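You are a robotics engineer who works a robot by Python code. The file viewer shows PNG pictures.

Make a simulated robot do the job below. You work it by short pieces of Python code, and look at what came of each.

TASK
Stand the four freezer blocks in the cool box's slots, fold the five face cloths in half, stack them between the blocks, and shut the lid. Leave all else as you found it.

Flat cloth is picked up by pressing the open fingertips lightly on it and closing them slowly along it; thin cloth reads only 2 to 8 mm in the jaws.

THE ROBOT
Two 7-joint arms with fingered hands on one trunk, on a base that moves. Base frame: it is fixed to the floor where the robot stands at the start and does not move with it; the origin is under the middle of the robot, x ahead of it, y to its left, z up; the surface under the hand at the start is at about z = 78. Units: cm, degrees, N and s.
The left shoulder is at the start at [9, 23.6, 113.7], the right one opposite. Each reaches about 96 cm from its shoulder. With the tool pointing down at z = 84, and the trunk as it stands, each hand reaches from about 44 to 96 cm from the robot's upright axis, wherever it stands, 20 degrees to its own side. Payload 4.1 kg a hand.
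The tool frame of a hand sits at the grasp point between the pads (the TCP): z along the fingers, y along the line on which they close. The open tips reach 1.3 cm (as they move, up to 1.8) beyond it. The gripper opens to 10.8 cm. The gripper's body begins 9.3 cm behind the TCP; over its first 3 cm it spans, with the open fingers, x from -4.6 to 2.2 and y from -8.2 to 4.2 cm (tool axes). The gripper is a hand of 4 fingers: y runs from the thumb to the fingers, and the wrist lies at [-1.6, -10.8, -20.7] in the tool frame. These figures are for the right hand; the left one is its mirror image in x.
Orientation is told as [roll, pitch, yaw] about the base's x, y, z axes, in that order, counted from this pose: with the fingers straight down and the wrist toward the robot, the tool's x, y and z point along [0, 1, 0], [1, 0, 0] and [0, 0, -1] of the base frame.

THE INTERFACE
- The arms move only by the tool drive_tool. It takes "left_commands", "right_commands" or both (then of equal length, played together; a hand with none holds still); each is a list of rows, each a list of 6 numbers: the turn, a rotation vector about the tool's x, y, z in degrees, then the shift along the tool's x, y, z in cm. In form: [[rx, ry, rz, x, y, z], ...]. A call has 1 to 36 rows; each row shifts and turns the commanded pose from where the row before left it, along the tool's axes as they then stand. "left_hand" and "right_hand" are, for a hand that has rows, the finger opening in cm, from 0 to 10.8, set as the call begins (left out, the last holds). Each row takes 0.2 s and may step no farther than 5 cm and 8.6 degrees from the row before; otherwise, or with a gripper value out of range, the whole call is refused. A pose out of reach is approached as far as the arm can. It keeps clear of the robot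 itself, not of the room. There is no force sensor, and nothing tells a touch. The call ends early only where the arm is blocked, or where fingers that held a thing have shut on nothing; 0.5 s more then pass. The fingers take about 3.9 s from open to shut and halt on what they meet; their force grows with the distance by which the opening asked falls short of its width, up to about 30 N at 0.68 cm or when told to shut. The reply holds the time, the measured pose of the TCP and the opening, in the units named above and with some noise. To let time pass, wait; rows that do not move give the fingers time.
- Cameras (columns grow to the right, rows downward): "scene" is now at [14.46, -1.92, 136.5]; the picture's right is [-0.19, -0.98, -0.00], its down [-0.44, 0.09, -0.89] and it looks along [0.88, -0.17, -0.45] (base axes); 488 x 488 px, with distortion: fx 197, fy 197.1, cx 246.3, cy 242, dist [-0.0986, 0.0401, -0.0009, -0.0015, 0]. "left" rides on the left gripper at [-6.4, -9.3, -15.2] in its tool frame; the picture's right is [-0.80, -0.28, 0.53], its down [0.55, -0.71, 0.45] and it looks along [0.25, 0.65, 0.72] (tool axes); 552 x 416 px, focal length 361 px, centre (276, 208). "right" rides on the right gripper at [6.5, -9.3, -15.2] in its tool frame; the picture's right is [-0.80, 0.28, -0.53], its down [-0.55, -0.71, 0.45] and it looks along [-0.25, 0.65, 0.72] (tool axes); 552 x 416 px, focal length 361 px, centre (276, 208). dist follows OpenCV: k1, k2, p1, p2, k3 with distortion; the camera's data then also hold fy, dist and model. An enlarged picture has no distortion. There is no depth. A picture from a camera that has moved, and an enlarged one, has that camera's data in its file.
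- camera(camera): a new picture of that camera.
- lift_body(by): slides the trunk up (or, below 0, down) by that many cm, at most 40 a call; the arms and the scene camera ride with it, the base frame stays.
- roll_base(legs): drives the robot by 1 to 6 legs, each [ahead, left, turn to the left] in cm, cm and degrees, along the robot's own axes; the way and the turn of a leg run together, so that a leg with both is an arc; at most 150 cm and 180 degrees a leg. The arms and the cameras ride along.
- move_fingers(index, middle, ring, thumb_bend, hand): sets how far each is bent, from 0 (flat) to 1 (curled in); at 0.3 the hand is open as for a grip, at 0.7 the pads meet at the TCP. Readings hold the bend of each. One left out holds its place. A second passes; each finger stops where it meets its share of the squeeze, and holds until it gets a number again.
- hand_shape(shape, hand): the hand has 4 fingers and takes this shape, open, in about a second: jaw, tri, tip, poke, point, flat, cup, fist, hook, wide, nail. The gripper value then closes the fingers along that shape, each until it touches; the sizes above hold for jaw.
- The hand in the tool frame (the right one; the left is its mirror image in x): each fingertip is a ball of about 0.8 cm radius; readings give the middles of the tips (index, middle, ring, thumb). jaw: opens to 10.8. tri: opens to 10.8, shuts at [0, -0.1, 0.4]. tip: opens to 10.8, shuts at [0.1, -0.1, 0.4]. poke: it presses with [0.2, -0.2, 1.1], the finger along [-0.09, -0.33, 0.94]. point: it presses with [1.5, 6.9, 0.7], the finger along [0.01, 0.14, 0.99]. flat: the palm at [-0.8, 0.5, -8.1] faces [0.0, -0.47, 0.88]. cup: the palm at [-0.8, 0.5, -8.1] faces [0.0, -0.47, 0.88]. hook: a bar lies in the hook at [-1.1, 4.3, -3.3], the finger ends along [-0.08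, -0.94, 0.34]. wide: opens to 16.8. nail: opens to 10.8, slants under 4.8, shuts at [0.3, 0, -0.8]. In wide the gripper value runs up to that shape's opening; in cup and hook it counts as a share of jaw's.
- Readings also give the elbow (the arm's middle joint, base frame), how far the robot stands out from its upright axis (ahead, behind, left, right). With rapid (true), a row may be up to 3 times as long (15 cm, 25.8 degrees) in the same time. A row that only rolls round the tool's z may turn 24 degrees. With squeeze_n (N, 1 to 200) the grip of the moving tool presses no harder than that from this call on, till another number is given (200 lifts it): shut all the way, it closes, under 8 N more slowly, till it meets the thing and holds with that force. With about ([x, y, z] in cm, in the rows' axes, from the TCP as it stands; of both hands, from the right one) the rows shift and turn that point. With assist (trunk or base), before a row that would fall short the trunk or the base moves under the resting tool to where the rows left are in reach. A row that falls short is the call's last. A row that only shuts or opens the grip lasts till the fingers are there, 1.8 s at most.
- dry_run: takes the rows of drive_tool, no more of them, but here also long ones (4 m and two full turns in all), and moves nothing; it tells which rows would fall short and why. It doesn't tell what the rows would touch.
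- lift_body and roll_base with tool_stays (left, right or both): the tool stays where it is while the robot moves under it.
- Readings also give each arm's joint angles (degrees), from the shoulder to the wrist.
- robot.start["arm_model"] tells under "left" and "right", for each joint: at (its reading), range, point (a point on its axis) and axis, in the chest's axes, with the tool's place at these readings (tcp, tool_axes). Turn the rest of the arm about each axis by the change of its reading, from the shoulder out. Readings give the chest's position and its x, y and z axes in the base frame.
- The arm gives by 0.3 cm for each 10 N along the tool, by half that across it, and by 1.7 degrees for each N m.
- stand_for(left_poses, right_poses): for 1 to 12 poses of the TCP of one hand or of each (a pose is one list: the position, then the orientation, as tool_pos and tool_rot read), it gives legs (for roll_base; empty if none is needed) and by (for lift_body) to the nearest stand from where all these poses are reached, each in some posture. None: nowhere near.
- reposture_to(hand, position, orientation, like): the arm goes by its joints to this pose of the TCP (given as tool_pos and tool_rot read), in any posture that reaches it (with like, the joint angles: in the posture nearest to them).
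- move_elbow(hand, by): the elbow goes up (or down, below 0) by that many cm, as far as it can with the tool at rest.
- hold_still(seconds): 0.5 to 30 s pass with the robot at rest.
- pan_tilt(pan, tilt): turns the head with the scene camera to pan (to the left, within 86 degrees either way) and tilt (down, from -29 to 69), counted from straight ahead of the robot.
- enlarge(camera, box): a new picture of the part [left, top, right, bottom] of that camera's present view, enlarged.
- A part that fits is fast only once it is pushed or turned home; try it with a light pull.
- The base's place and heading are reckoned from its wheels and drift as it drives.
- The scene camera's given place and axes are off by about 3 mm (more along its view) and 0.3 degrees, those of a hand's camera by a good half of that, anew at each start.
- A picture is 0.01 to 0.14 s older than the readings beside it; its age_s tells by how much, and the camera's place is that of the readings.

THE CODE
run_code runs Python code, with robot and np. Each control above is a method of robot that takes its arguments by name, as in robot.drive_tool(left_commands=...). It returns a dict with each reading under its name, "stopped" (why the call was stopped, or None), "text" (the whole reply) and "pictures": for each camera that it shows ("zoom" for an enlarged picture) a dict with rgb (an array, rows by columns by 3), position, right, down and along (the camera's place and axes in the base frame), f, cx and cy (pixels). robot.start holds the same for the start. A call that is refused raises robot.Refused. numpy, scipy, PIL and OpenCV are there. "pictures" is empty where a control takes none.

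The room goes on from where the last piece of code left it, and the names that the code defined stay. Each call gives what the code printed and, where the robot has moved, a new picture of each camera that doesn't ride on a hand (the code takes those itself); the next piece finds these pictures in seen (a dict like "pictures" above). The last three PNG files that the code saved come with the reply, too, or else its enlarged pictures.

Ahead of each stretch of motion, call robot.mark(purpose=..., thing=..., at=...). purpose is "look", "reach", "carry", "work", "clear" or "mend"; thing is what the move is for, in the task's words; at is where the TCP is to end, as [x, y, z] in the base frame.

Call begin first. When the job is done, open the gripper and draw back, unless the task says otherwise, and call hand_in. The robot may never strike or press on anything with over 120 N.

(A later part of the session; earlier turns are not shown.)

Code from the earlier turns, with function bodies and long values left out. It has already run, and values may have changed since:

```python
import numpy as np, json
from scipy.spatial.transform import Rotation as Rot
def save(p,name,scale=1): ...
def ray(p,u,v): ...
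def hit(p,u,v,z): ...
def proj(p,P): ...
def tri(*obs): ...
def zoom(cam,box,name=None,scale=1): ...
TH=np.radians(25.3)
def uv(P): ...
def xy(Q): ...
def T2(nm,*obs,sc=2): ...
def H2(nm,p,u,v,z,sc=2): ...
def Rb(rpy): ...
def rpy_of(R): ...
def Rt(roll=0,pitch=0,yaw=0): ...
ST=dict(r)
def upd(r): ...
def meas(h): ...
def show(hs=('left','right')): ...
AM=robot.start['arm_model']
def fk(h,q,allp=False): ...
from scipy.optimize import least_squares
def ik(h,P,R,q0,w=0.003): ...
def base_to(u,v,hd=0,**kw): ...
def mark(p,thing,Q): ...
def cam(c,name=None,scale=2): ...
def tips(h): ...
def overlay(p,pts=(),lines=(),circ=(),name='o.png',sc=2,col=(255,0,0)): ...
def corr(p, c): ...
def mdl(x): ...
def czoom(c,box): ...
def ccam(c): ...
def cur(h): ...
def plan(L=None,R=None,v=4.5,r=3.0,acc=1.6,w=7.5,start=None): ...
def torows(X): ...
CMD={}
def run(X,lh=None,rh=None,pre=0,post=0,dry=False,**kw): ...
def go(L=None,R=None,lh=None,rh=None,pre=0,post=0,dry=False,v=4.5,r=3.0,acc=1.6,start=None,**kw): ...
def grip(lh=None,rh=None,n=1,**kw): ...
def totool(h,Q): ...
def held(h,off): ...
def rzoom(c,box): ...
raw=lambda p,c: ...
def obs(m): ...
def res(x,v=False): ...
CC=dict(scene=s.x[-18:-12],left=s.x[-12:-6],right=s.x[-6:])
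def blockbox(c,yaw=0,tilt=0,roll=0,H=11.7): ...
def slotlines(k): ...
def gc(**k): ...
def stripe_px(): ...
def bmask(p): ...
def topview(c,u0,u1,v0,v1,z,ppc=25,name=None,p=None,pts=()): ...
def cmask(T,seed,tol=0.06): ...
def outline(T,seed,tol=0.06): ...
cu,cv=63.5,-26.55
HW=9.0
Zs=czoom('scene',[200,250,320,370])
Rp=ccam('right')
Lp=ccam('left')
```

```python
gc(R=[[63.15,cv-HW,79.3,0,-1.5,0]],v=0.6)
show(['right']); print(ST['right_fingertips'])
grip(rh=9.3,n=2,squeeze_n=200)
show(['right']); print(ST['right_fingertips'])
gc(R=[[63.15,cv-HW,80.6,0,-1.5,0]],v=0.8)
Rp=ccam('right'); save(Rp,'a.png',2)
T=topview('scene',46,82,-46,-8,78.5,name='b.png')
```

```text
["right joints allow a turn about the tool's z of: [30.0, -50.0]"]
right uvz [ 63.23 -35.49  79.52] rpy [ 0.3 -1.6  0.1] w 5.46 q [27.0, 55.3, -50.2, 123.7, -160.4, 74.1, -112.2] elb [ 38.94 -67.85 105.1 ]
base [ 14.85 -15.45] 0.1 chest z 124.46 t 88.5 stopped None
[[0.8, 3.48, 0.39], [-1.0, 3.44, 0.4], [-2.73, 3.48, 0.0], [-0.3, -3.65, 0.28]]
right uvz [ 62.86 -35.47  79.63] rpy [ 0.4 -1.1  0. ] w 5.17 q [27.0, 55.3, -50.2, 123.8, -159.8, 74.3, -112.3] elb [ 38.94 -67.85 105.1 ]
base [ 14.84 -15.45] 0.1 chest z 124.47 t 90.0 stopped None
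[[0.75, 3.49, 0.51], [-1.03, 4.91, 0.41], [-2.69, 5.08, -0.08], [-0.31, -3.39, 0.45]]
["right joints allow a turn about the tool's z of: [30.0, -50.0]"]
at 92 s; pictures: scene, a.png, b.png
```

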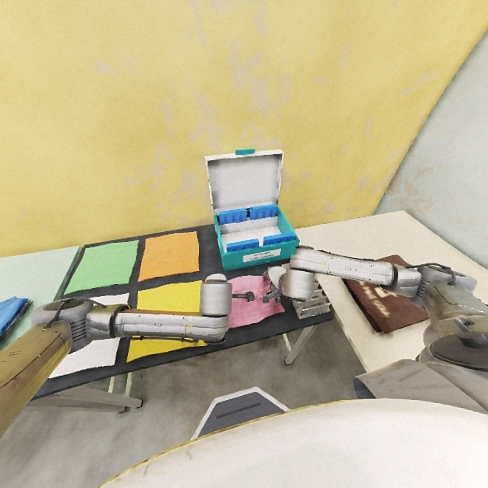

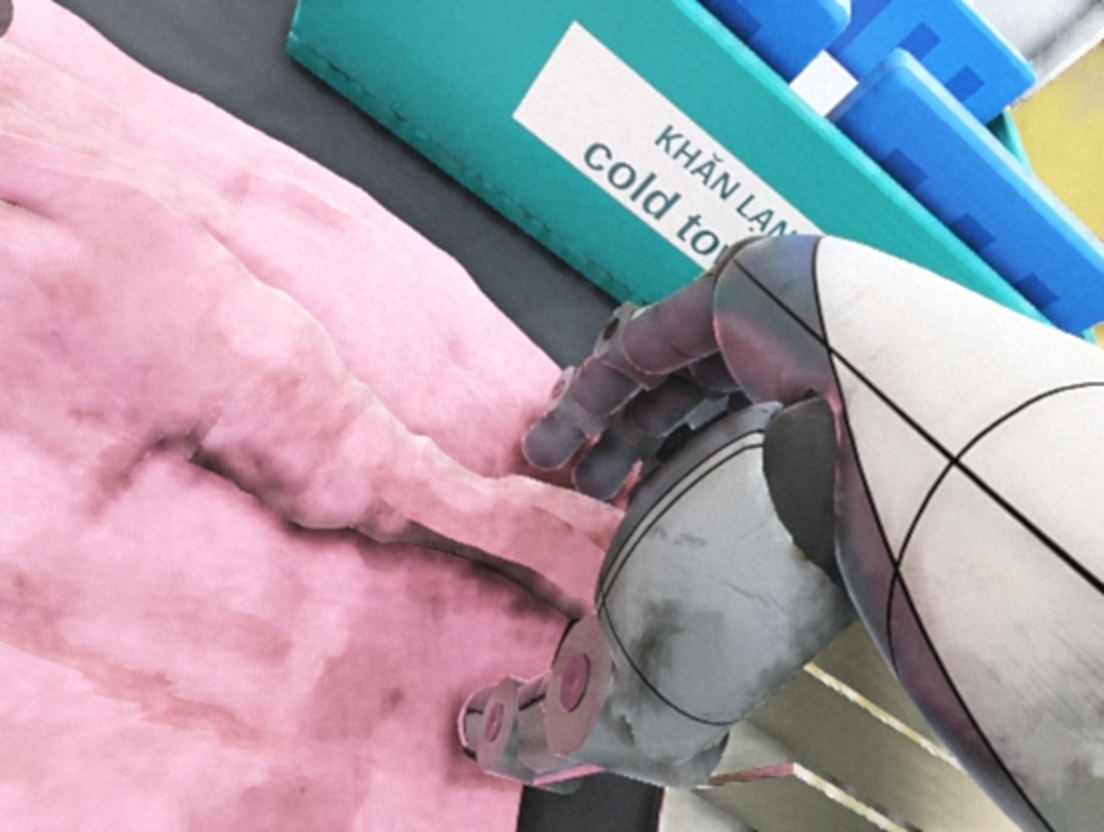

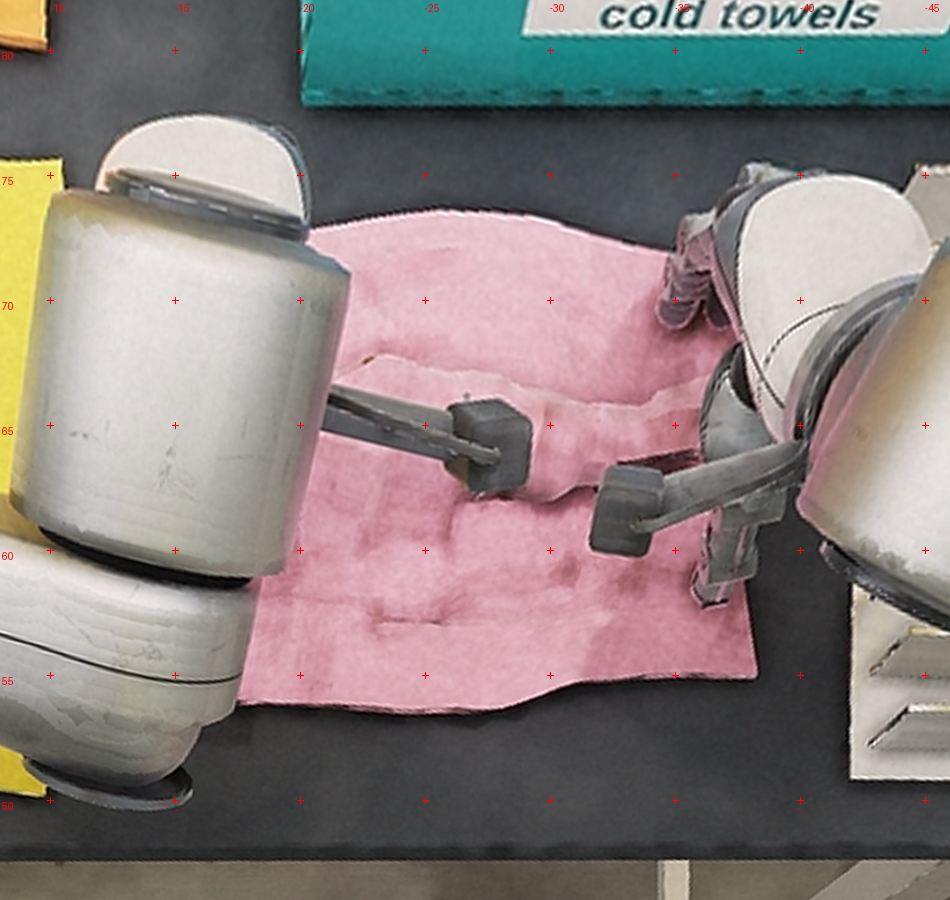

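```python
show(); print(ST['right_fingertips'])
Zs=czoom('scene',[225,260,305,340]); save(Zs,'a.png',2)
Lp=czoom('left',[290,60,552,290]); save(Lp,'b.png',2)
Rp=czoom('right',[60,150,360,376]); save(Rp,'c.png',2)
```

```text
left uvz [ 63.42 -17.49  82.64] rpy [0.1 0.1 0.1] w 0.0 q [50.5, 25.7, -87.4, 119.3, 12.9, -97.2, 102.6] elb [ 53.01  18.08 102.8 ]
right uvz [ 63.19 -35.48  80.57] rpy [ 0.4 -1.6  0. ] w 4.39 q [27.6, 55.9, -49.7, 125.0, -159.3, 75.2, -112.0] elb [ 39.17 -68.07 105.6 ]
base [ 14.85 -15.45] 0.1 chest z 124.45 t 91.2 stopped None
[[0.85, 3.03, 0.34], [-1.03, 2.98, 0.36], [-2.73, 3.15, 0.05], [-0.24, -3.03, 0.35]]
at 92 s; pictures: a.png, b.png, c.png
```

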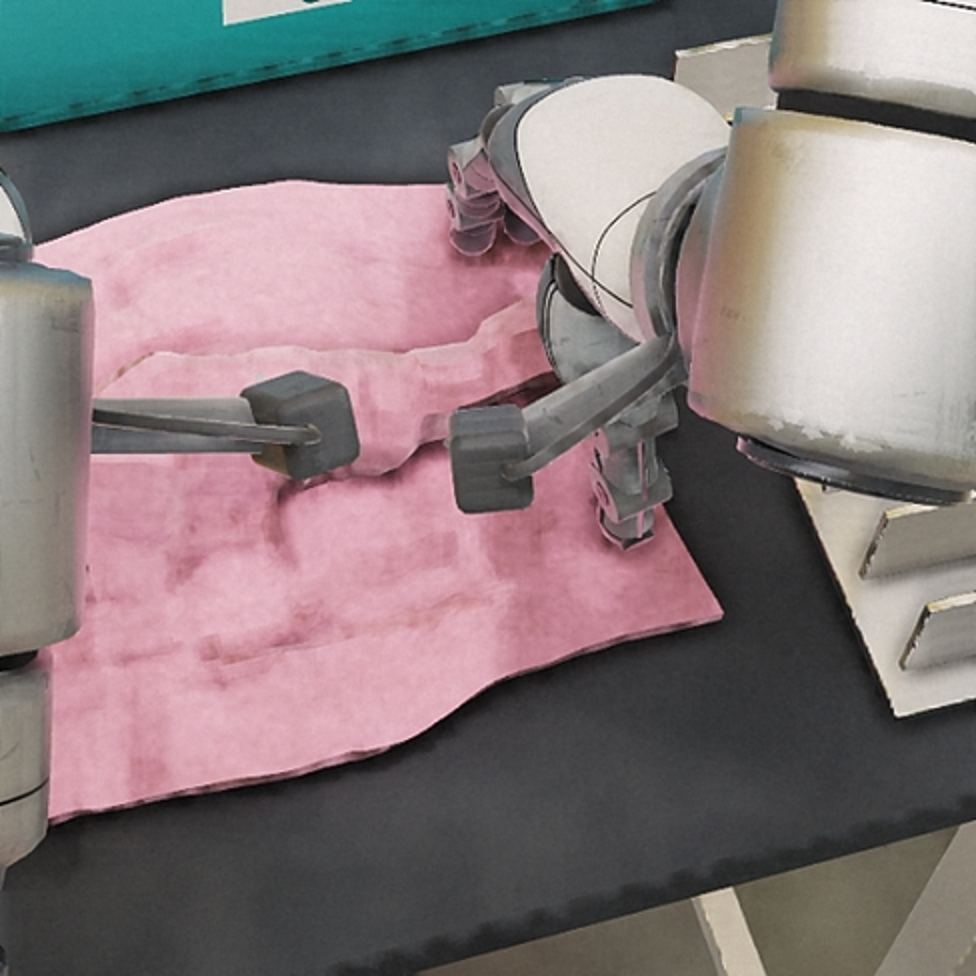

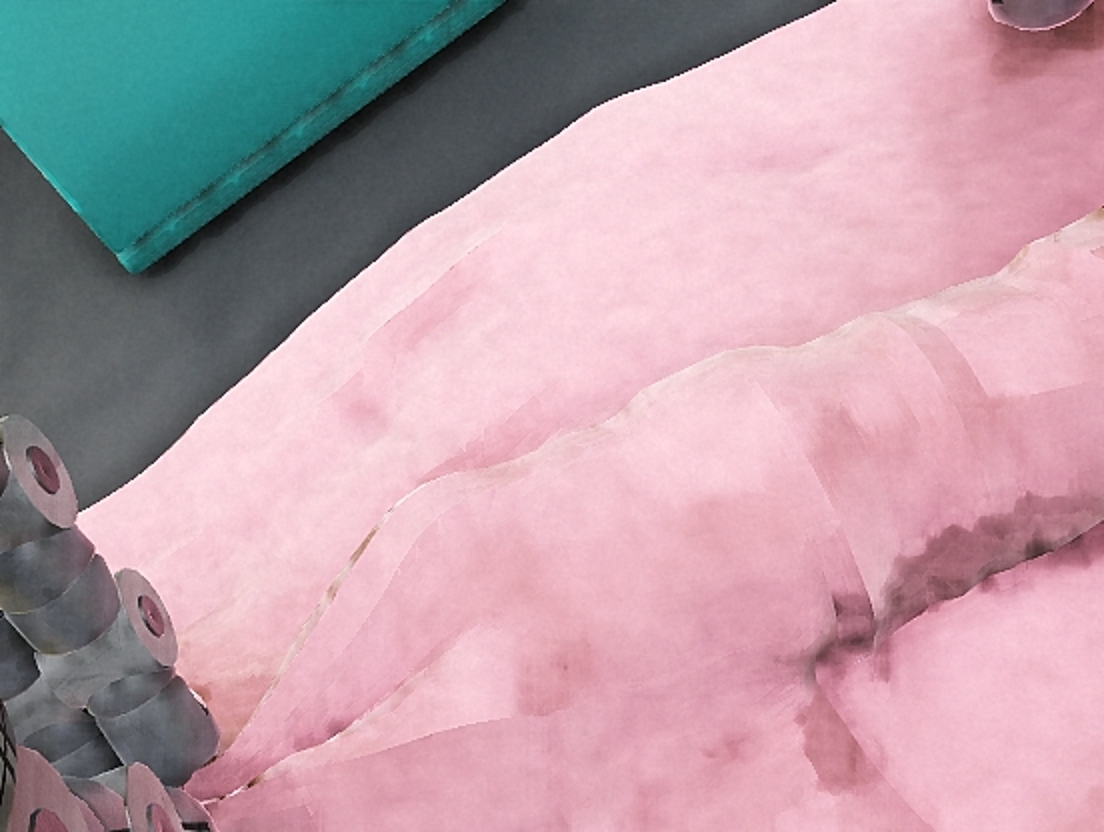

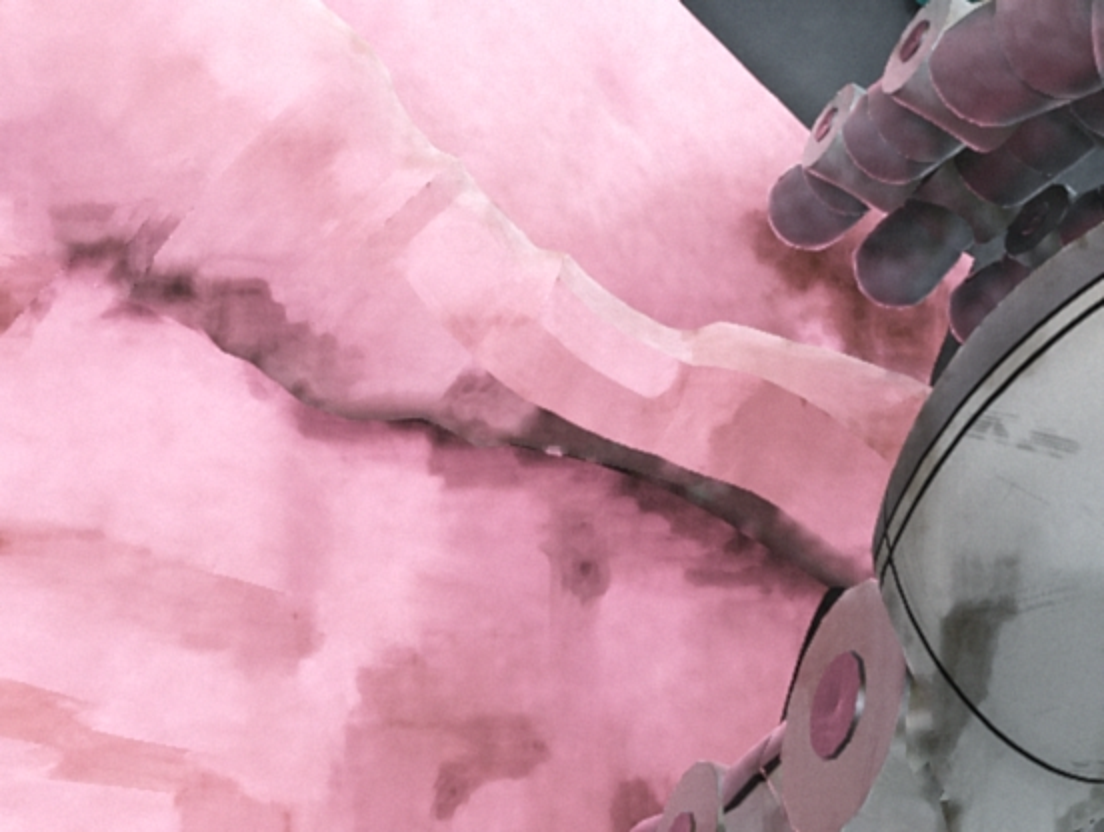

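```python
r=robot.camera(camera='right'); print(r.keys(), r['text'])
r=upd(robot.hold_still(seconds=0.5)); show(['right']); print(ST['right_fingertips'],ST['right_bend'])
T2('ridge notch',(Zs,478,341),(Rp,690,360))
T2('ridge peak',(Zs,484,320),(Rp,715,324))
T2('ridge pk2',(Zs,415,349),(Rp,562,253),(Lp,1035,247))
T2('ridge low',(Zs,421,418),(Rp,483,370))
T2('NR corner',(Zs,722,617),(corr(robot.camera(camera='scene')['pictures']['scene'],CC['scene']),0,0)) if False else None
H2('NR',Zs,722,617,78.5); H2('far',Zs,445,184,78.5); H2('far',Rp,810,130,78.5); H2('base near',Zs,555,392,78.5); H2('base near',Rp,760,550,78.5)
```

```text
dict_keys(['stopped', 'text', 'taken', 'pictures']) taken
right uvz [ 63.22 -35.49  80.6 ] rpy [ 0.4 -1.6  0. ] w 9.43 q [27.7, 55.9, -49.7, 125.0, -159.3, 75.2, -112.0] elb [ 39.26 -68.11 105.6 ]
base [ 14.85 -15.45] 0.1 chest z 124.45 t 92.4 stopped None
[[0.89, 5.4, 0.47], [-1.04, 5.46, 0.41], [-2.7, 5.4, 0.15], [-0.67, -5.44, 0.31]] [0.35, 0.36, 0.36, 0.35]
ridge notch [ 64.94 -33.8   79.72] [0.12, 0.12]
ridge peak [ 65.45 -33.98  80.11] [0.03, 0.03]
ridge pk2 [ 64.34 -31.27  81.06] [0.09, 0.05, 0.07]
ridge low [ 63.01 -31.21  79.42] [0.08, 0.08]
NR [ 54.89 -38.22  78.5 ]
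far [ 71.85 -34.78  78.5 ]
far [ 71.99 -34.73  78.5 ]
base near [ 63.26 -35.83  78.5 ]
base near [ 63.43 -36.55  78.5 ]
at 93 s; pictures: scene
```

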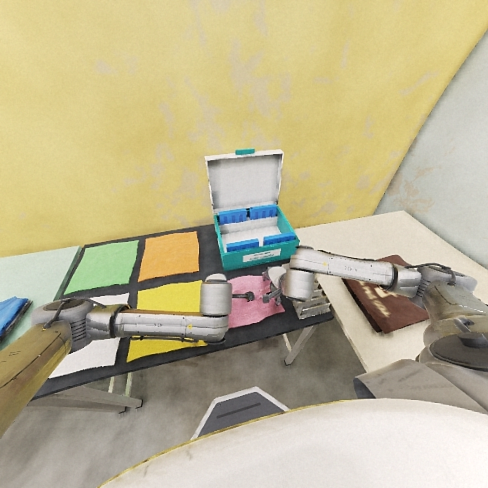

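```python
vr=cv-HW+0.5
gc(R=[[63.2,vr,81.4,0,-12,0],[63.2,vr,80.5],[59.2,vr,80.5],[59.2,vr,81.8]],v=[2.5,0.7,1.0,1.0],r=[0.3,0.1,0.1])
show(['right']); print(ST['right_fingertips'])
T=topview('scene',46,82,-46,-8,78.5,name='a.png'); Rp=ccam('right'); save(Rp,'b.png',2)
```

```text
['right hand out of reach, approached as far as the arm can: row 3 (row 3: joint 5 at its end (1 is at the shoulder); short by 0.3 cm and 4.0 degrees)', "right joints allow a turn about the tool's z of: [0.0, -60.0]"]
right uvz [ 63.23 -35.34  80.85] rpy [ 0.2 -4.9  0. ] w 9.43 q [26.4, 55.8, -49.8, 127.0, -163.9, 75.5, -110.5] elb [ 38.59 -68.13 105.2 ]
base [ 14.85 -15.45] 0.1 chest z 124.45 t 93.6 stopped None
[[0.89, 5.4, 0.47], [-1.04, 5.46, 0.41], [-2.73, 5.42, -0.05], [-0.67, -5.44, 0.31]]
at 94 s; pictures: scene, a.png, b.png
```

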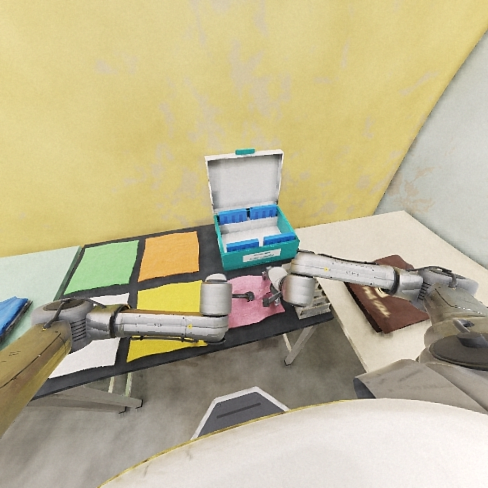

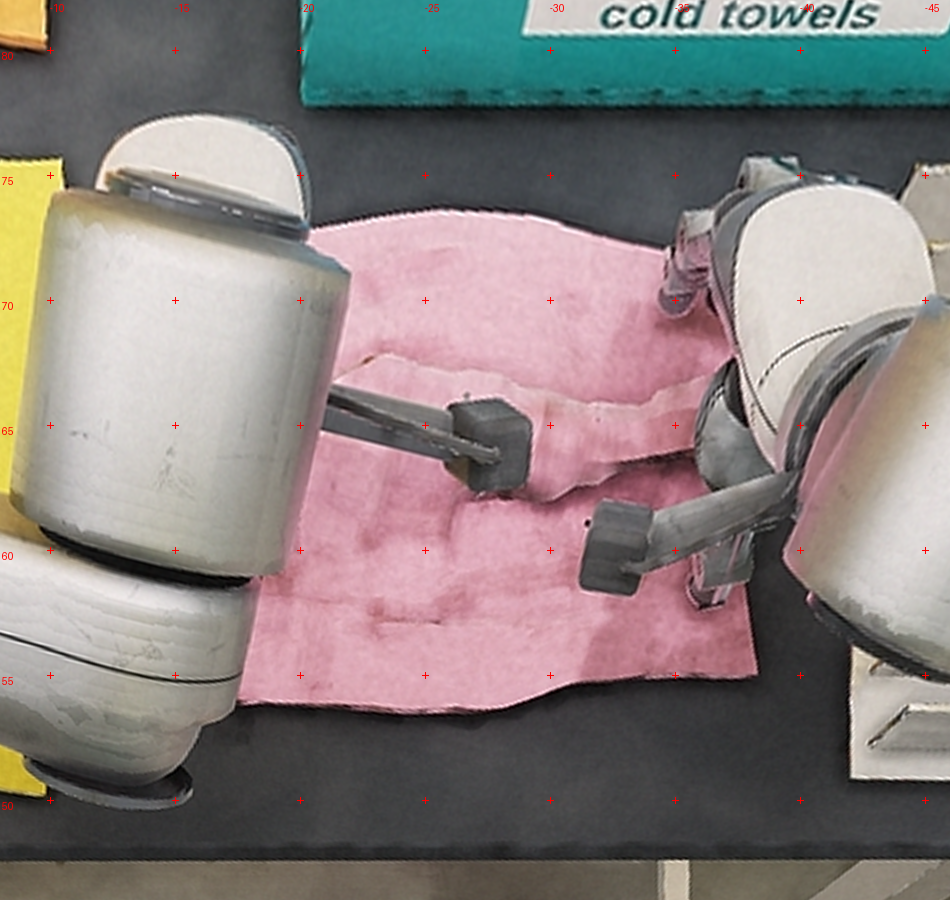

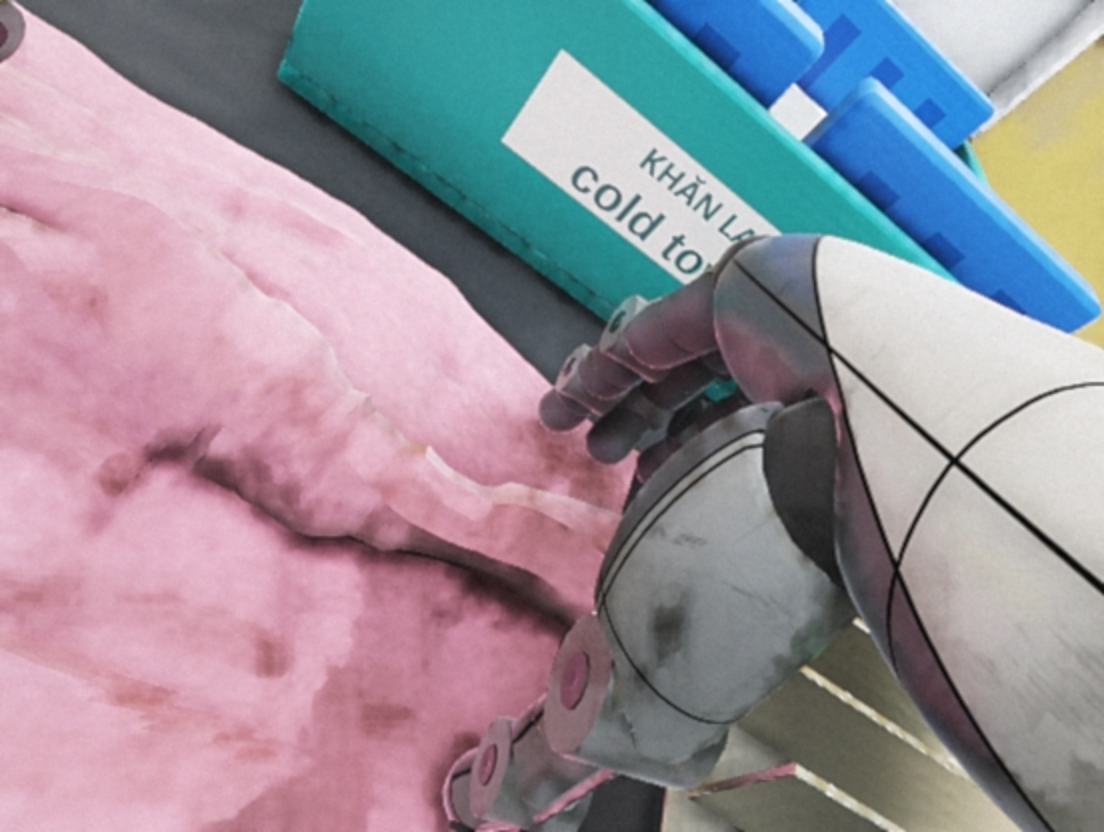

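```python
CMD['right']=cur('right')
def chest():
    return np.array(ST['chest position'],float),np.array(ST['chest axes'],float).T
def ikw(h,pose,q0,base=None,elbz=None,w=0.003):
    if base is None: c,A=chest()
    else: c=xy([base[0]+0.7,base[1],base[2]]); A=Rot.from_euler('z',np.degrees(TH)+(base[3] if len(base)>3 else 0),degrees=True).as_matrix()
    P=A.T@(xy(pose[:3])-c); R=A.T@Rt(*pose[3:])
    lo,hi=np.array(AM[h]['range']).T; q0=np.clip(np.array(q0,float),lo+1.1,hi-1.1)
    def f(q):
        p,r,pts=fk(h,q,True); o=np.r_[p-P,Rot.from_matrix(r@R.T).as_rotvec()*30,(q-q0)*w]
        return o if elbz is None else np.r_[o,0.1*((A@pts[3]+c)[2]-elbz)]
    s=least_squares(f,q0,bounds=(lo+1,hi-1)); pts=fk(h,s.x,True)[2]
    return s.x,np.linalg.norm(s.fun[:6]),uv(A@pts[3]+c)
for ez in (105,110,115,120):
    for pose in ([63.2,vr,80.5,0,-12,0],[59.2,vr,80.5,0,-12,0],[63.3,vr,79.4,0,-1.5,0],[57,vr,92,0,0,0],[71,vr,80,0,0,0]):
        q,e,el=ikw('right',np.array(pose,float),ST['right_joint angles'],elbz=ez); print(ez,pose,np.round(q),round(e,2),el)
```

```text
105 [63.2, -35.05, 80.5, 0, -12, 0] [  15.   52.  -36.  126. -163.   70. -123.] 3.42 [ 33.46 -67.77 101.47]
105 [59.2, -35.05, 80.5, 0, -12, 0] [ -15.   19.   -2.  130. -163.   65. -171.] 3.09 [ 14.6  -51.37  88.77]
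105 [63.3, -35.05, 79.4, 0, -1.5, 0] [  28.   55.  -51.  123. -161.   74. -112.] 0.0 [ 39.57 -67.48 105.  ]
105 [57, -35.05, 92, 0, 0, 0] [  24.   55.  -31.  143. -147.   97. -117.] 0.0 [ 38.21 -68.27 105.06]
105 [71, -35.05, 80, 0, 0, 0] [  33.   51.  -48.  109. -153.   70. -121.] 0.0 [ 43.04 -65.17 105.01]
110 [63.2, -35.05, 80.5, 0, -12, 0] [  27.   58.  -50.  126. -163.   71. -111.] 3.47 [ 38.52 -68.93 106.33]
110 [59.2, -35.05, 80.5, 0, -12, 0] [ -15.   19.   -2.  130. -163.   65. -171.] 3.09 [ 14.59 -51.38  88.78]
110 [63.3, -35.05, 79.4, 0, -1.5, 0] [  40.   58.  -66.  123. -160.   72. -100.] 0.0 [ 43.87 -67.68 109.9 ]
110 [57, -35.05, 92, 0, 0, 0] [  33.   61.  -42.  143. -145.   93. -108.] 0.0 [ 40.96 -69.61 110.01]
110 [71, -35.05, 80, 0, 0, 0] [  43.   55.  -61.  109. -151.   67. -110.] 0.0 [ 46.34 -65.76 109.93]
115 [63.2, -35.05, 80.5, 0, -12, 0] [  43.   61.  -69.  127. -163.   73.  -96.] 3.53 [ 44.57 -68.25 112.13]
115 [59.2, -35.05, 80.5, 0, -12, 0] [ -15.   19.   -2.  130. -163.   65. -171.] 3.09 [ 14.57 -51.4   88.78]
115 [63.3, -35.05, 79.4, 0, -1.5, 0] [  53.   59.  -82.  123. -160.   70.  -88.] 0.0 [ 48.13 -66.5  114.79]
115 [57, -35.05, 92, 0, 0, 0] [  43.   65.  -54.  143. -144.   89.  -99.] 0.0 [ 43.67 -69.95 114.94]
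115 [71, -35.05, 80, 0, 0, 0] [  54.   57.  -76.  109. -150.   63. -100.] 0.0 [ 49.6  -65.14 114.84]
120 [63.2, -35.05, 80.5, 0, -12, 0] [  98.   18. -146.  125. -163.   78.  -14.] 1.66 [ 62.28 -36.34 129.32]
120 [59.2, -35.05, 80.5, 0, -12, 0] [  21.   59.  -45.  132. -163.   73. -112.] 4.4 [ 35.4  -69.86 105.49]
120 [63.3, -35.05, 79.4, 0, -1.5, 0] [  66.   57.  -98.  123. -160.   68.  -75.] 0.0 [ 52.35 -63.77 119.66]
120 [57, -35.05, 92, 0, 0, 0] [  55.   67.  -68.  143. -144.   85.  -90.] 0.0 [ 46.35 -69.34 119.85]
120 [71, -35.05, 80, 0, 0, 0] [  66.   56.  -91.  109. -149.   58.  -89.] 0.0 [ 52.83 -63.24 119.73]
at 94 s; pictures: none, as the robot has not moved
```

```python
for yaw in (0,10,20,30):
    for pose in ([63.2,vr,80.3,0,-9,yaw],[59.2,vr,80.3,0,-9,yaw],[63.3,vr,79.4,0,-1.5,yaw],[57,vr,92,0,0,yaw],[71,vr,80,0,0,yaw]):
        q,e,el=ikw('right',np.array(pose,float),ST['right_joint angles']); print(pose,np.round(q),round(e,2),el)
```

```text
[63.2, -35.05, 80.3, 0, -9, 0] [  40.   60.  -66.  126. -163.   73.  -98.] 2.2 [ 43.81 -68.24 110.92]
[59.2, -35.05, 80.3, 0, -9, 0] [ -13.   18.   -2.  130. -163.   69. -171.] 2.9 [ 15.88 -51.14  88.47]
[63.3, -35.05, 79.4, 0, -1.5, 0] [  27.   54.  -51.  123. -161.   74. -112.] 0.0 [ 39.4  -67.44 104.8 ]
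[57, -35.05, 92, 0, 0, 0] [  34.   61.  -43.  143. -145.   92. -107.] 0.0 [ 41.21 -69.68 110.45]
[71, -35.05, 80, 0, 0, 0] [  34.   51.  -49.  109. -153.   70. -119.] 0.0 [ 43.48 -65.32 105.66]
[63.2, -35.05, 80.3, 0, -9, 10] [   7.   46.  -27.  125. -163.   65. -141.] 0.02 [ 28.96 -65.44  97.35]
[59.2, -35.05, 80.3, 0, -9, 10] [  -9.   29.  -11.  130. -163.   67. -165.] 0.04 [ 18.69 -57.2   90.73]
[63.3, -35.05, 79.4, 0, -1.5, 10] [  29.   58.  -53.  122. -156.   65. -120.] 0.0 [ 39.51 -68.77 106.94]
[57, -35.05, 92, 0, 0, 10] [  34.   66.  -44.  141. -142.   81. -115.] 0.0 [ 40.15 -71.32 112.95]
[71, -35.05, 80, 0, 0, 10] [  36.   54.  -52.  108. -147.   61. -128.] 0.0 [ 43.48 -66.49 107.37]
[63.2, -35.05, 80.3, 0, -9, 20] [  28.   63.  -56.  124. -161.   52. -122.] 0.0 [ 38.05 -70.77 109.24]
[59.2, -35.05, 80.3, 0, -9, 20] [  18.   62.  -47.  129. -163.   55. -126.] 0.0 [ 33.29 -71.27 106.54]
[63.3, -35.05, 79.4, 0, -1.5, 20] [  32.   61.  -57.  119. -151.   55. -128.] 0.0 [ 39.96 -69.78 109.2 ]
[57, -35.05, 92, 0, 0, 20] [  35.   70.  -46.  139. -138.   70. -124.] 0.0 [ 39.24 -72.55 115.31]
[71, -35.05, 80, 0, 0, 20] [  38.   57.  -55.  105. -140.   52. -139.] 0.0 [ 43.67 -67.35 109.03]
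[63.2, -35.05, 80.3, 0, -9, 30] [  34.   67.  -62.  121. -155.   40. -129.] 0.0 [ 39.23 -71.52 112.23]
[59.2, -35.05, 80.3, 0, -9, 30] [  29.   68.  -61.  127. -160.   43. -126.] 0.0 [ 36.94 -72.44 111.91]
[63.3, -35.05, 79.4, 0, -1.5, 30] [  36.   64.  -62.  116. -144.   45. -138.] 0.0 [ 40.84 -70.4  111.58]
[57, -35.05, 92, 0, 0, 30] [  36.   74.  -49.  137. -132.   60. -135.] 0.0 [ 38.56 -73.38 117.32]
[71, -35.05, 80, 0, 0, 30] [  39.   58.  -57.  102. -131.   44. -154.] 0.0 [ 43.81 -67.85 110.15]
at 94 s; pictures: none, as the robot has not moved
```

```python
def tcp_for(h,i,Q,rpy):
    t=np.array(ST[h+'_fingertips'][i]); return list(uv(xy(Q)-Rt(*rpy)@t))+list(rpy)
_run=run
def run(X,lh=None,rh=None,pre=0,post=0,dry=False,**kw):
    if not dry and 'assist' not in kw:
        r=robot.dry_run(**{h+'_commands':torows(x)[:36] for h,x in X.items()})
        if 'every row is in reach' not in r['text']: raise RuntimeError(r['text'])
    return _run(X,lh,rh,pre,post,dry,**kw)
o=(0,-8,25)
gc(R=[tcp_for('right',3,[58.3,-36,80.3],o),tcp_for('right',3,[58.3,-36,79.05],o),tcp_for('right',3,[54.3,-36,79.05],o),tcp_for('right',3,[54.3,-36,80.5],o)],v=[4,0.7,1.0,1.0],r=[0.3,0.1,0.1])
show(['right']); print(ST['right_fingertips'])
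T=topview('scene',46,82,-46,-8,78.5,name='a.png'); Rp=ccam('right'); save(Rp,'b.png',2)
```

```text
["right joints allow a turn about the tool's z of: [10.0, -40.0]"]
right uvz [ 58.88 -33.08  81.6 ] rpy [ 0.  -8.2 24.7] w 9.45 q [26.8, 63.9, -55.8, 131.4, -161.3, 54.9, -123.5] elb [ 37.13 -71.2  109.2 ]
base [ 14.85 -15.45] 0.1 chest z 124.45 t 96.9 stopped None
[[0.89, 5.4, 0.47], [-1.04, 5.46, 0.41], [-2.73, 5.42, -0.05], [-0.67, -5.53, 0.3]]
at 99 s; pictures: scene, a.png, b.png
```

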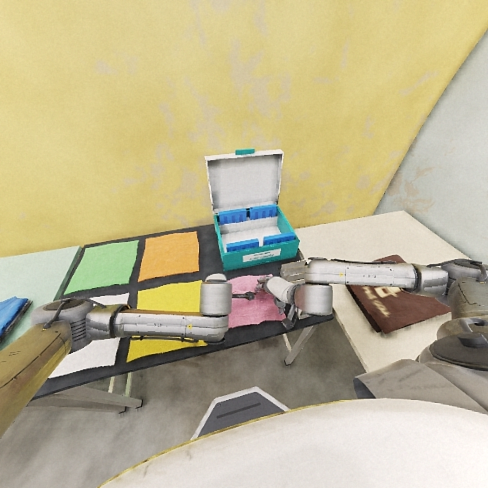

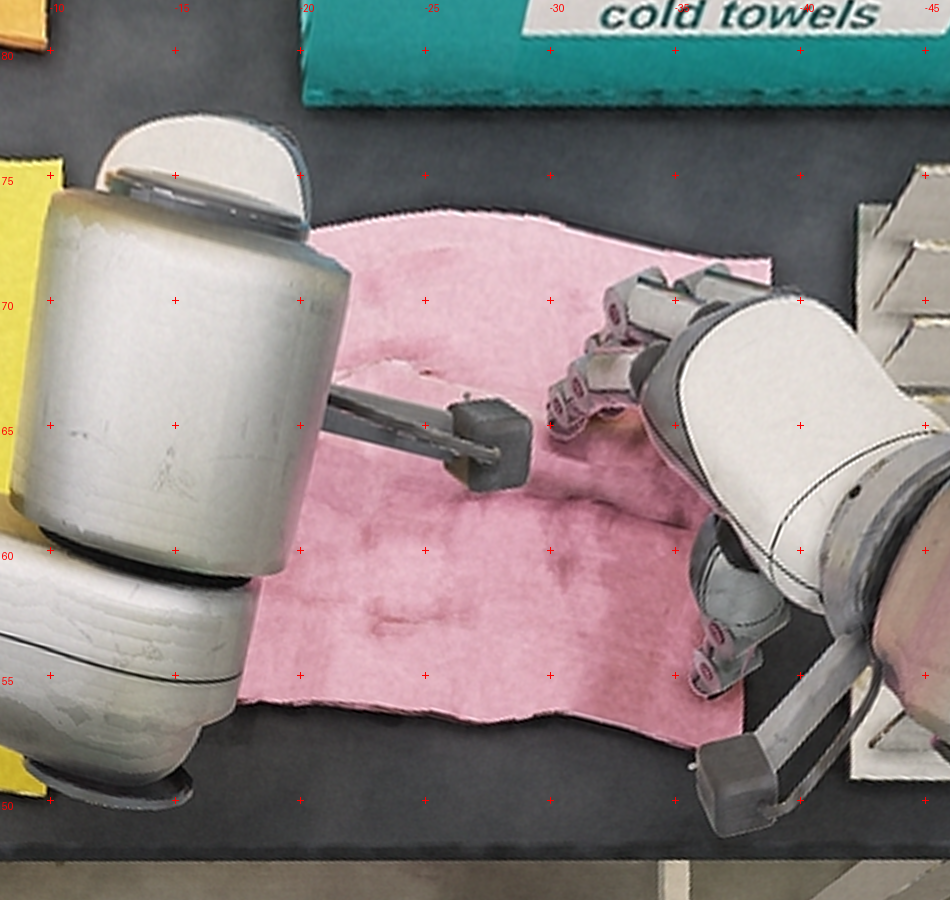

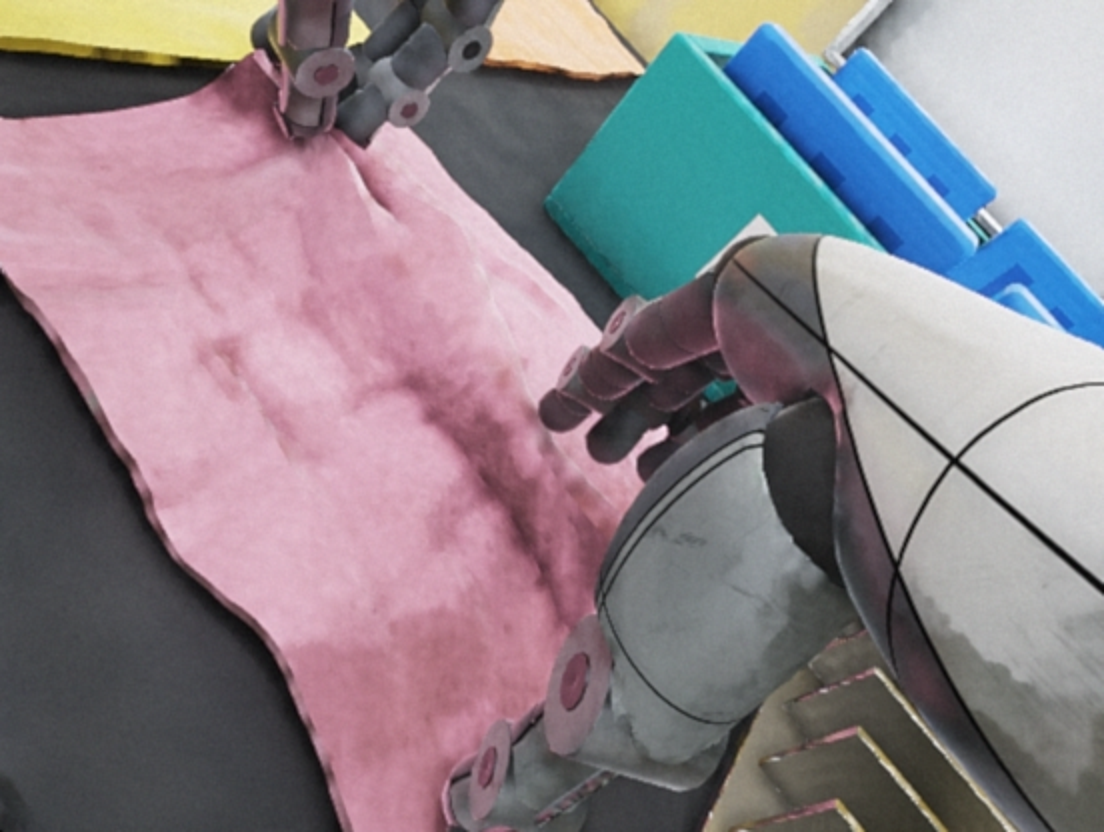

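```python
o=(0,9,0)
gc(R=[tcp_for('right',1,[68.0,-36.2,81.0],o),tcp_for('right',1,[68.0,-36.2,79.05],o),tcp_for('right',1,[71.8,-36.2,79.05],o),tcp_for('right',1,[71.8,-36.2,80.8],o)],v=[4,0.7,1.0,1.0],r=[0.4,0.1,0.1])
gc(R=[[63.3,cv-HW,82,0,-1.5,0]],rh=4.8,v=1.0,post=1)
show(['right']); print(ST['right_fingertips'])
T=topview('scene',46,82,-46,-8,78.5,name='a.png'); Rp=ccam('right'); save(Rp,'b.png',2)
```

```text
["right joints allow a turn about the tool's z of: [310.0, -40.0]"]
STOPPED stopped in row 3 (left hand): the held thing left the tool; the commanded pose is now the measured one
right uvz [ 65.36 -35.34  82.04] rpy [ 0.2  5.2 -0.1] w 5.8 q [35.2, 56.0, -51.0, 118.7, -146.8, 76.1, -115.2] elb [ 42.82 -67.36 107.9 ]
base [ 14.85 -15.45] 0.1 chest z 124.31 t 104.9 stopped stopped in row 3 (left hand): the held thing left the tool; the commanded pose is now the measured one
[[0.98, 3.5, 0.35], [-1.01, 3.47, 0.4], [-2.73, 3.59, -0.09], [-0.27, -3.56, 0.31]]
at 105 s; pictures: scene, a.png, b.png
```

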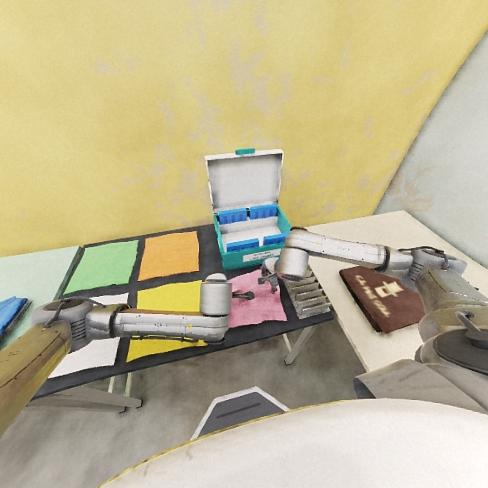

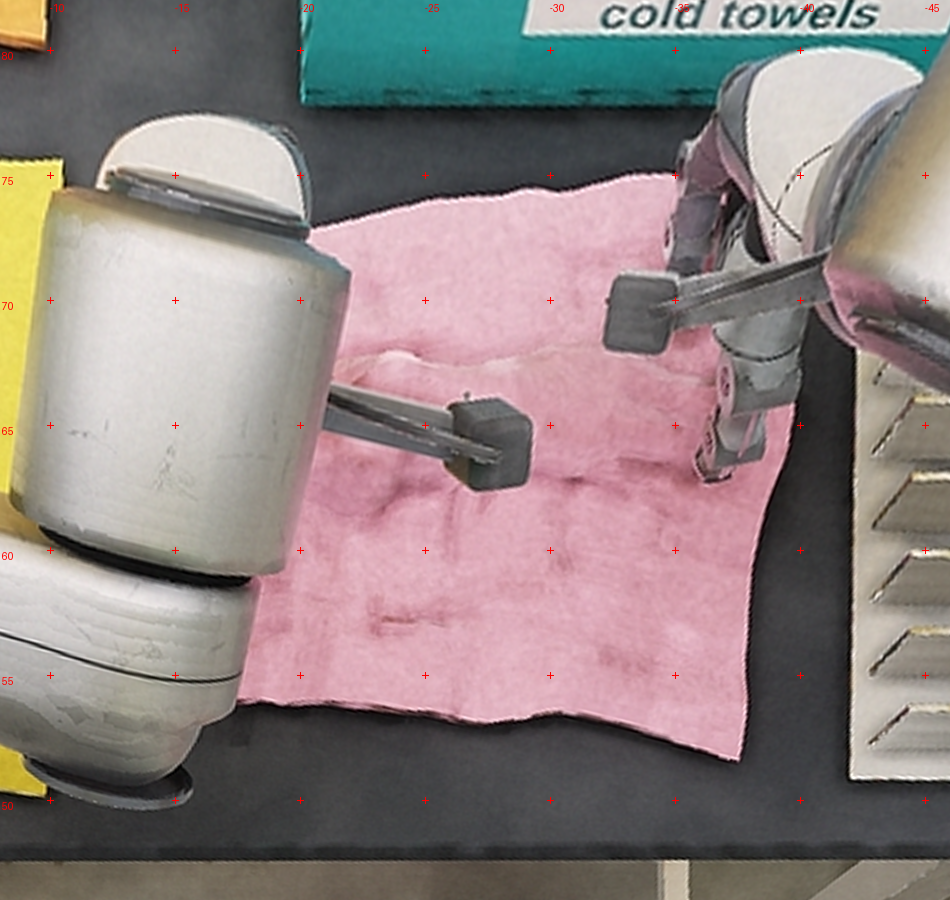

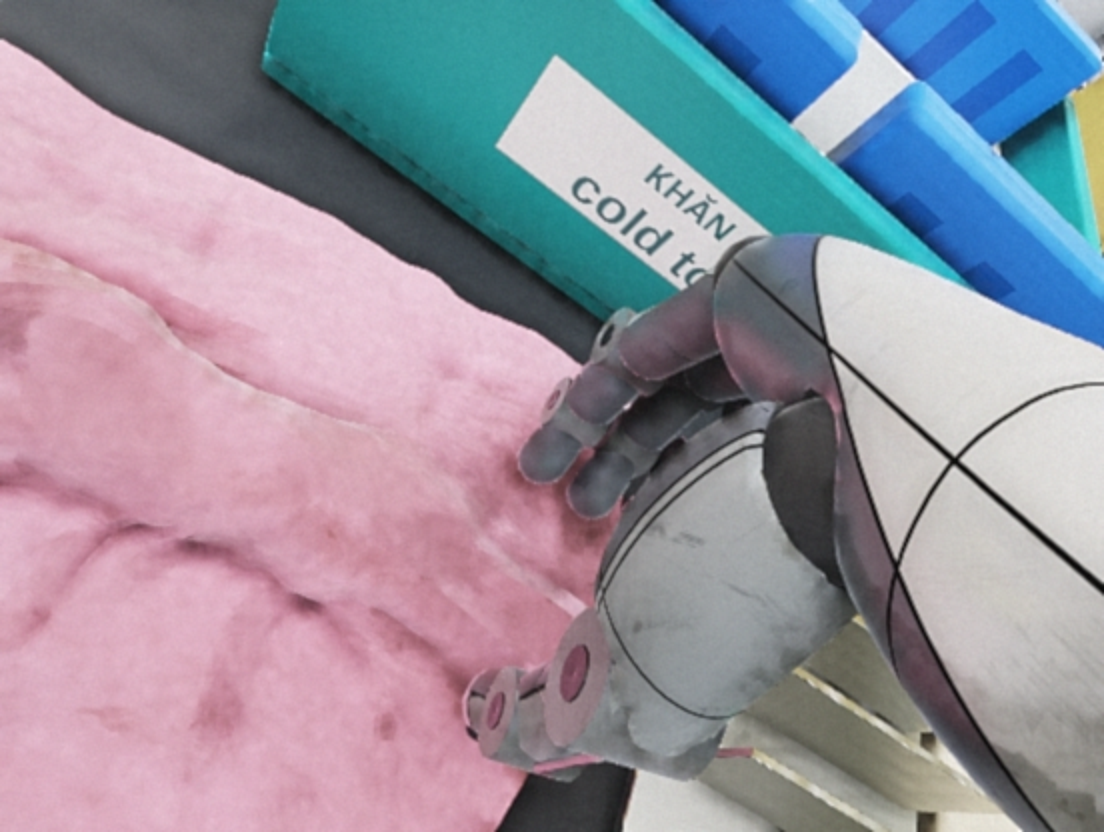

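```python
CMD['right']=cur('right'); CMD['left']=cur('left')
show(); print(ST['left_fingertips'],ST['left_bend']); print(r['text'][:0])
Lp=ccam('left'); save(Lp,'a.png',2)
Lz=czoom('left',[220,200,420,350]); save(Lz,'b.png',2)
```

```text
left uvz [ 63.39 -17.5   82.65] rpy [0.1 0.1 0.1] w 0.0 q [50.6, 25.7, -87.3, 119.5, 13.0, -97.4, 102.6] elb [ 53.14  18.13 102.7 ]
right uvz [ 65.36 -35.34  82.04] rpy [ 0.2  5.2 -0.1] w 5.8 q [35.2, 56.0, -51.0, 118.7, -146.8, 76.1, -115.2] elb [ 42.82 -67.36 107.9 ]
base [ 14.85 -15.45] 0.1 chest z 124.31 t 104.9 stopped stopped in row 3 (left hand): the held thing left the tool; the commanded pose is now the measured one
[[-0.92, 0.39, 0.43], [1.07, 0.07, 0.24], [2.68, 0.36, 0.1], [-0.19, -0.33, 0.1]] [0.7, 0.72, 0.71, 0.71]
at 105 s; pictures: a.png, b.png
```

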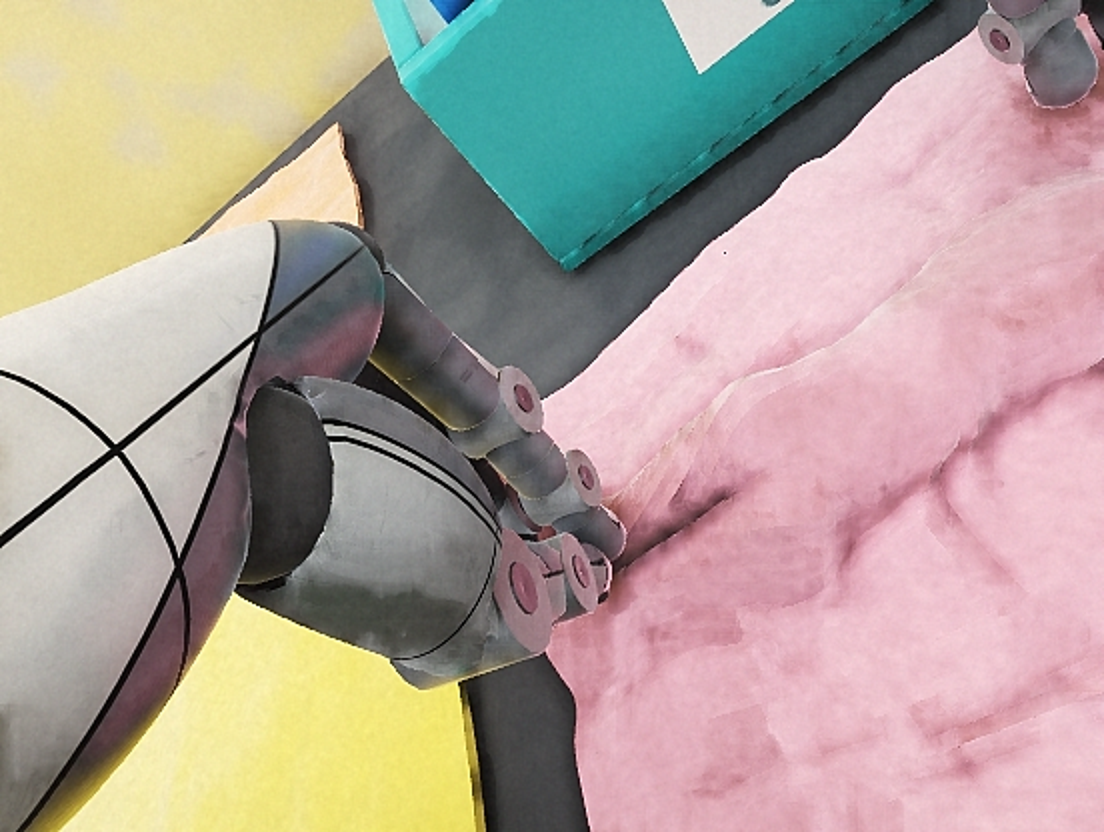

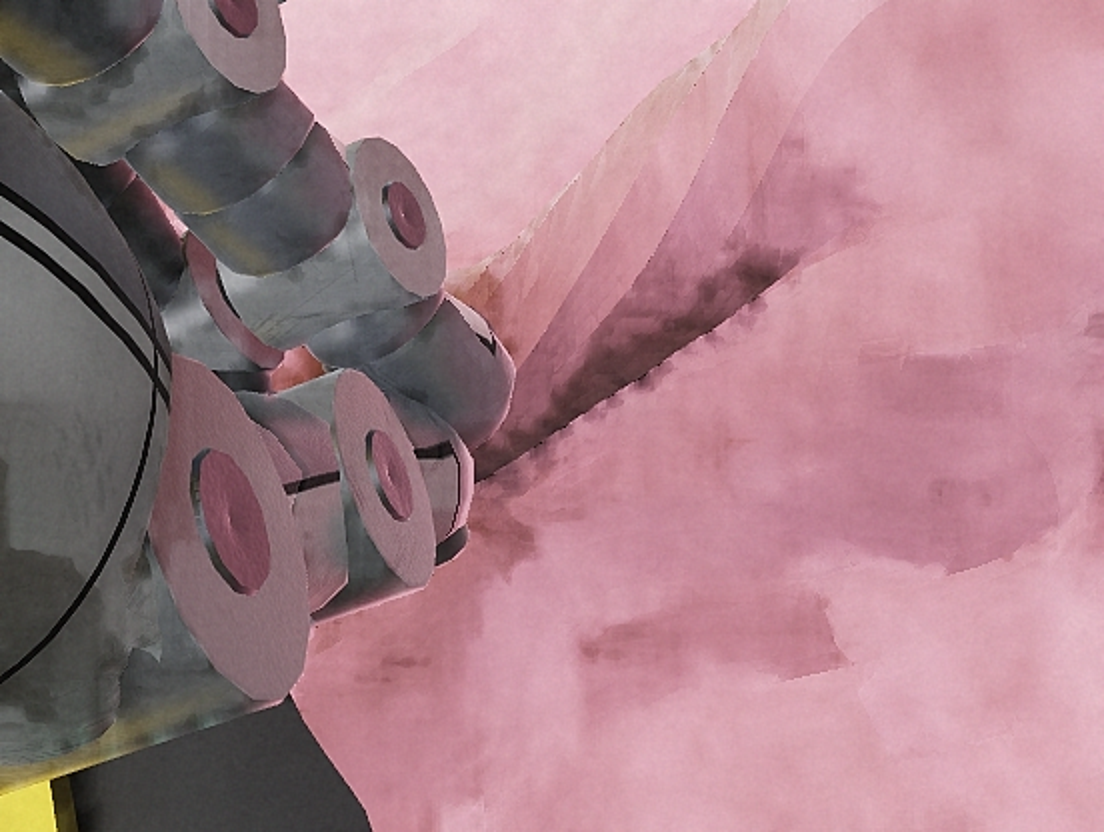

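```python
gc(L=[[63.4,cv+HW,81.8,0,-1,0]],R=[[63.5,cv-HW,81.8,0,-1,0]],lh=4.4,rh=5.0,v=0.8,post=3)
show(); print(ST['left_fingertips'],ST['right_fingertips'])
Lp=ccam('left'); Rp=ccam('right'); save(Lp,'a.png',2); save(Rp,'b.png',2)
T=topview('scene',46,82,-46,-8,78.5,name='c.png')
```

```text
["left joints allow a turn about the tool's z of: [230.0, -60.0]", "right joints allow a turn about the tool's z of: [50.0, -50.0]"]
left uvz [ 63.44 -17.54  81.8 ] rpy [-0.1 -0.7  0.1] w 4.45 q [49.8, 25.5, -88.2, 118.4, 11.1, -96.5, 103.0] elb [ 52.7   18.12 102.2 ]
right uvz [ 63.53 -35.54  81.79] rpy [-0.1 -1.   0. ] w 5.02 q [31.3, 57.2, -51.7, 125.5, -156.6, 76.5, -110.5] elb [ 40.74 -68.26 107.1 ]
base [ 14.85 -15.45] 0.1 chest z 124.31 t 106.9 stopped None
[[-0.95, 3.08, 0.44], [0.9, 2.96, 0.44], [2.71, 2.92, 0.03], [0.19, -2.95, 0.23]] [[0.87, 3.21, 0.4], [-1.05, 3.29, 0.43], [-2.73, 3.37, 0.05], [-0.34, -3.31, 0.28]]
at 107 s; pictures: scene, a.png, b.png, c.png
```

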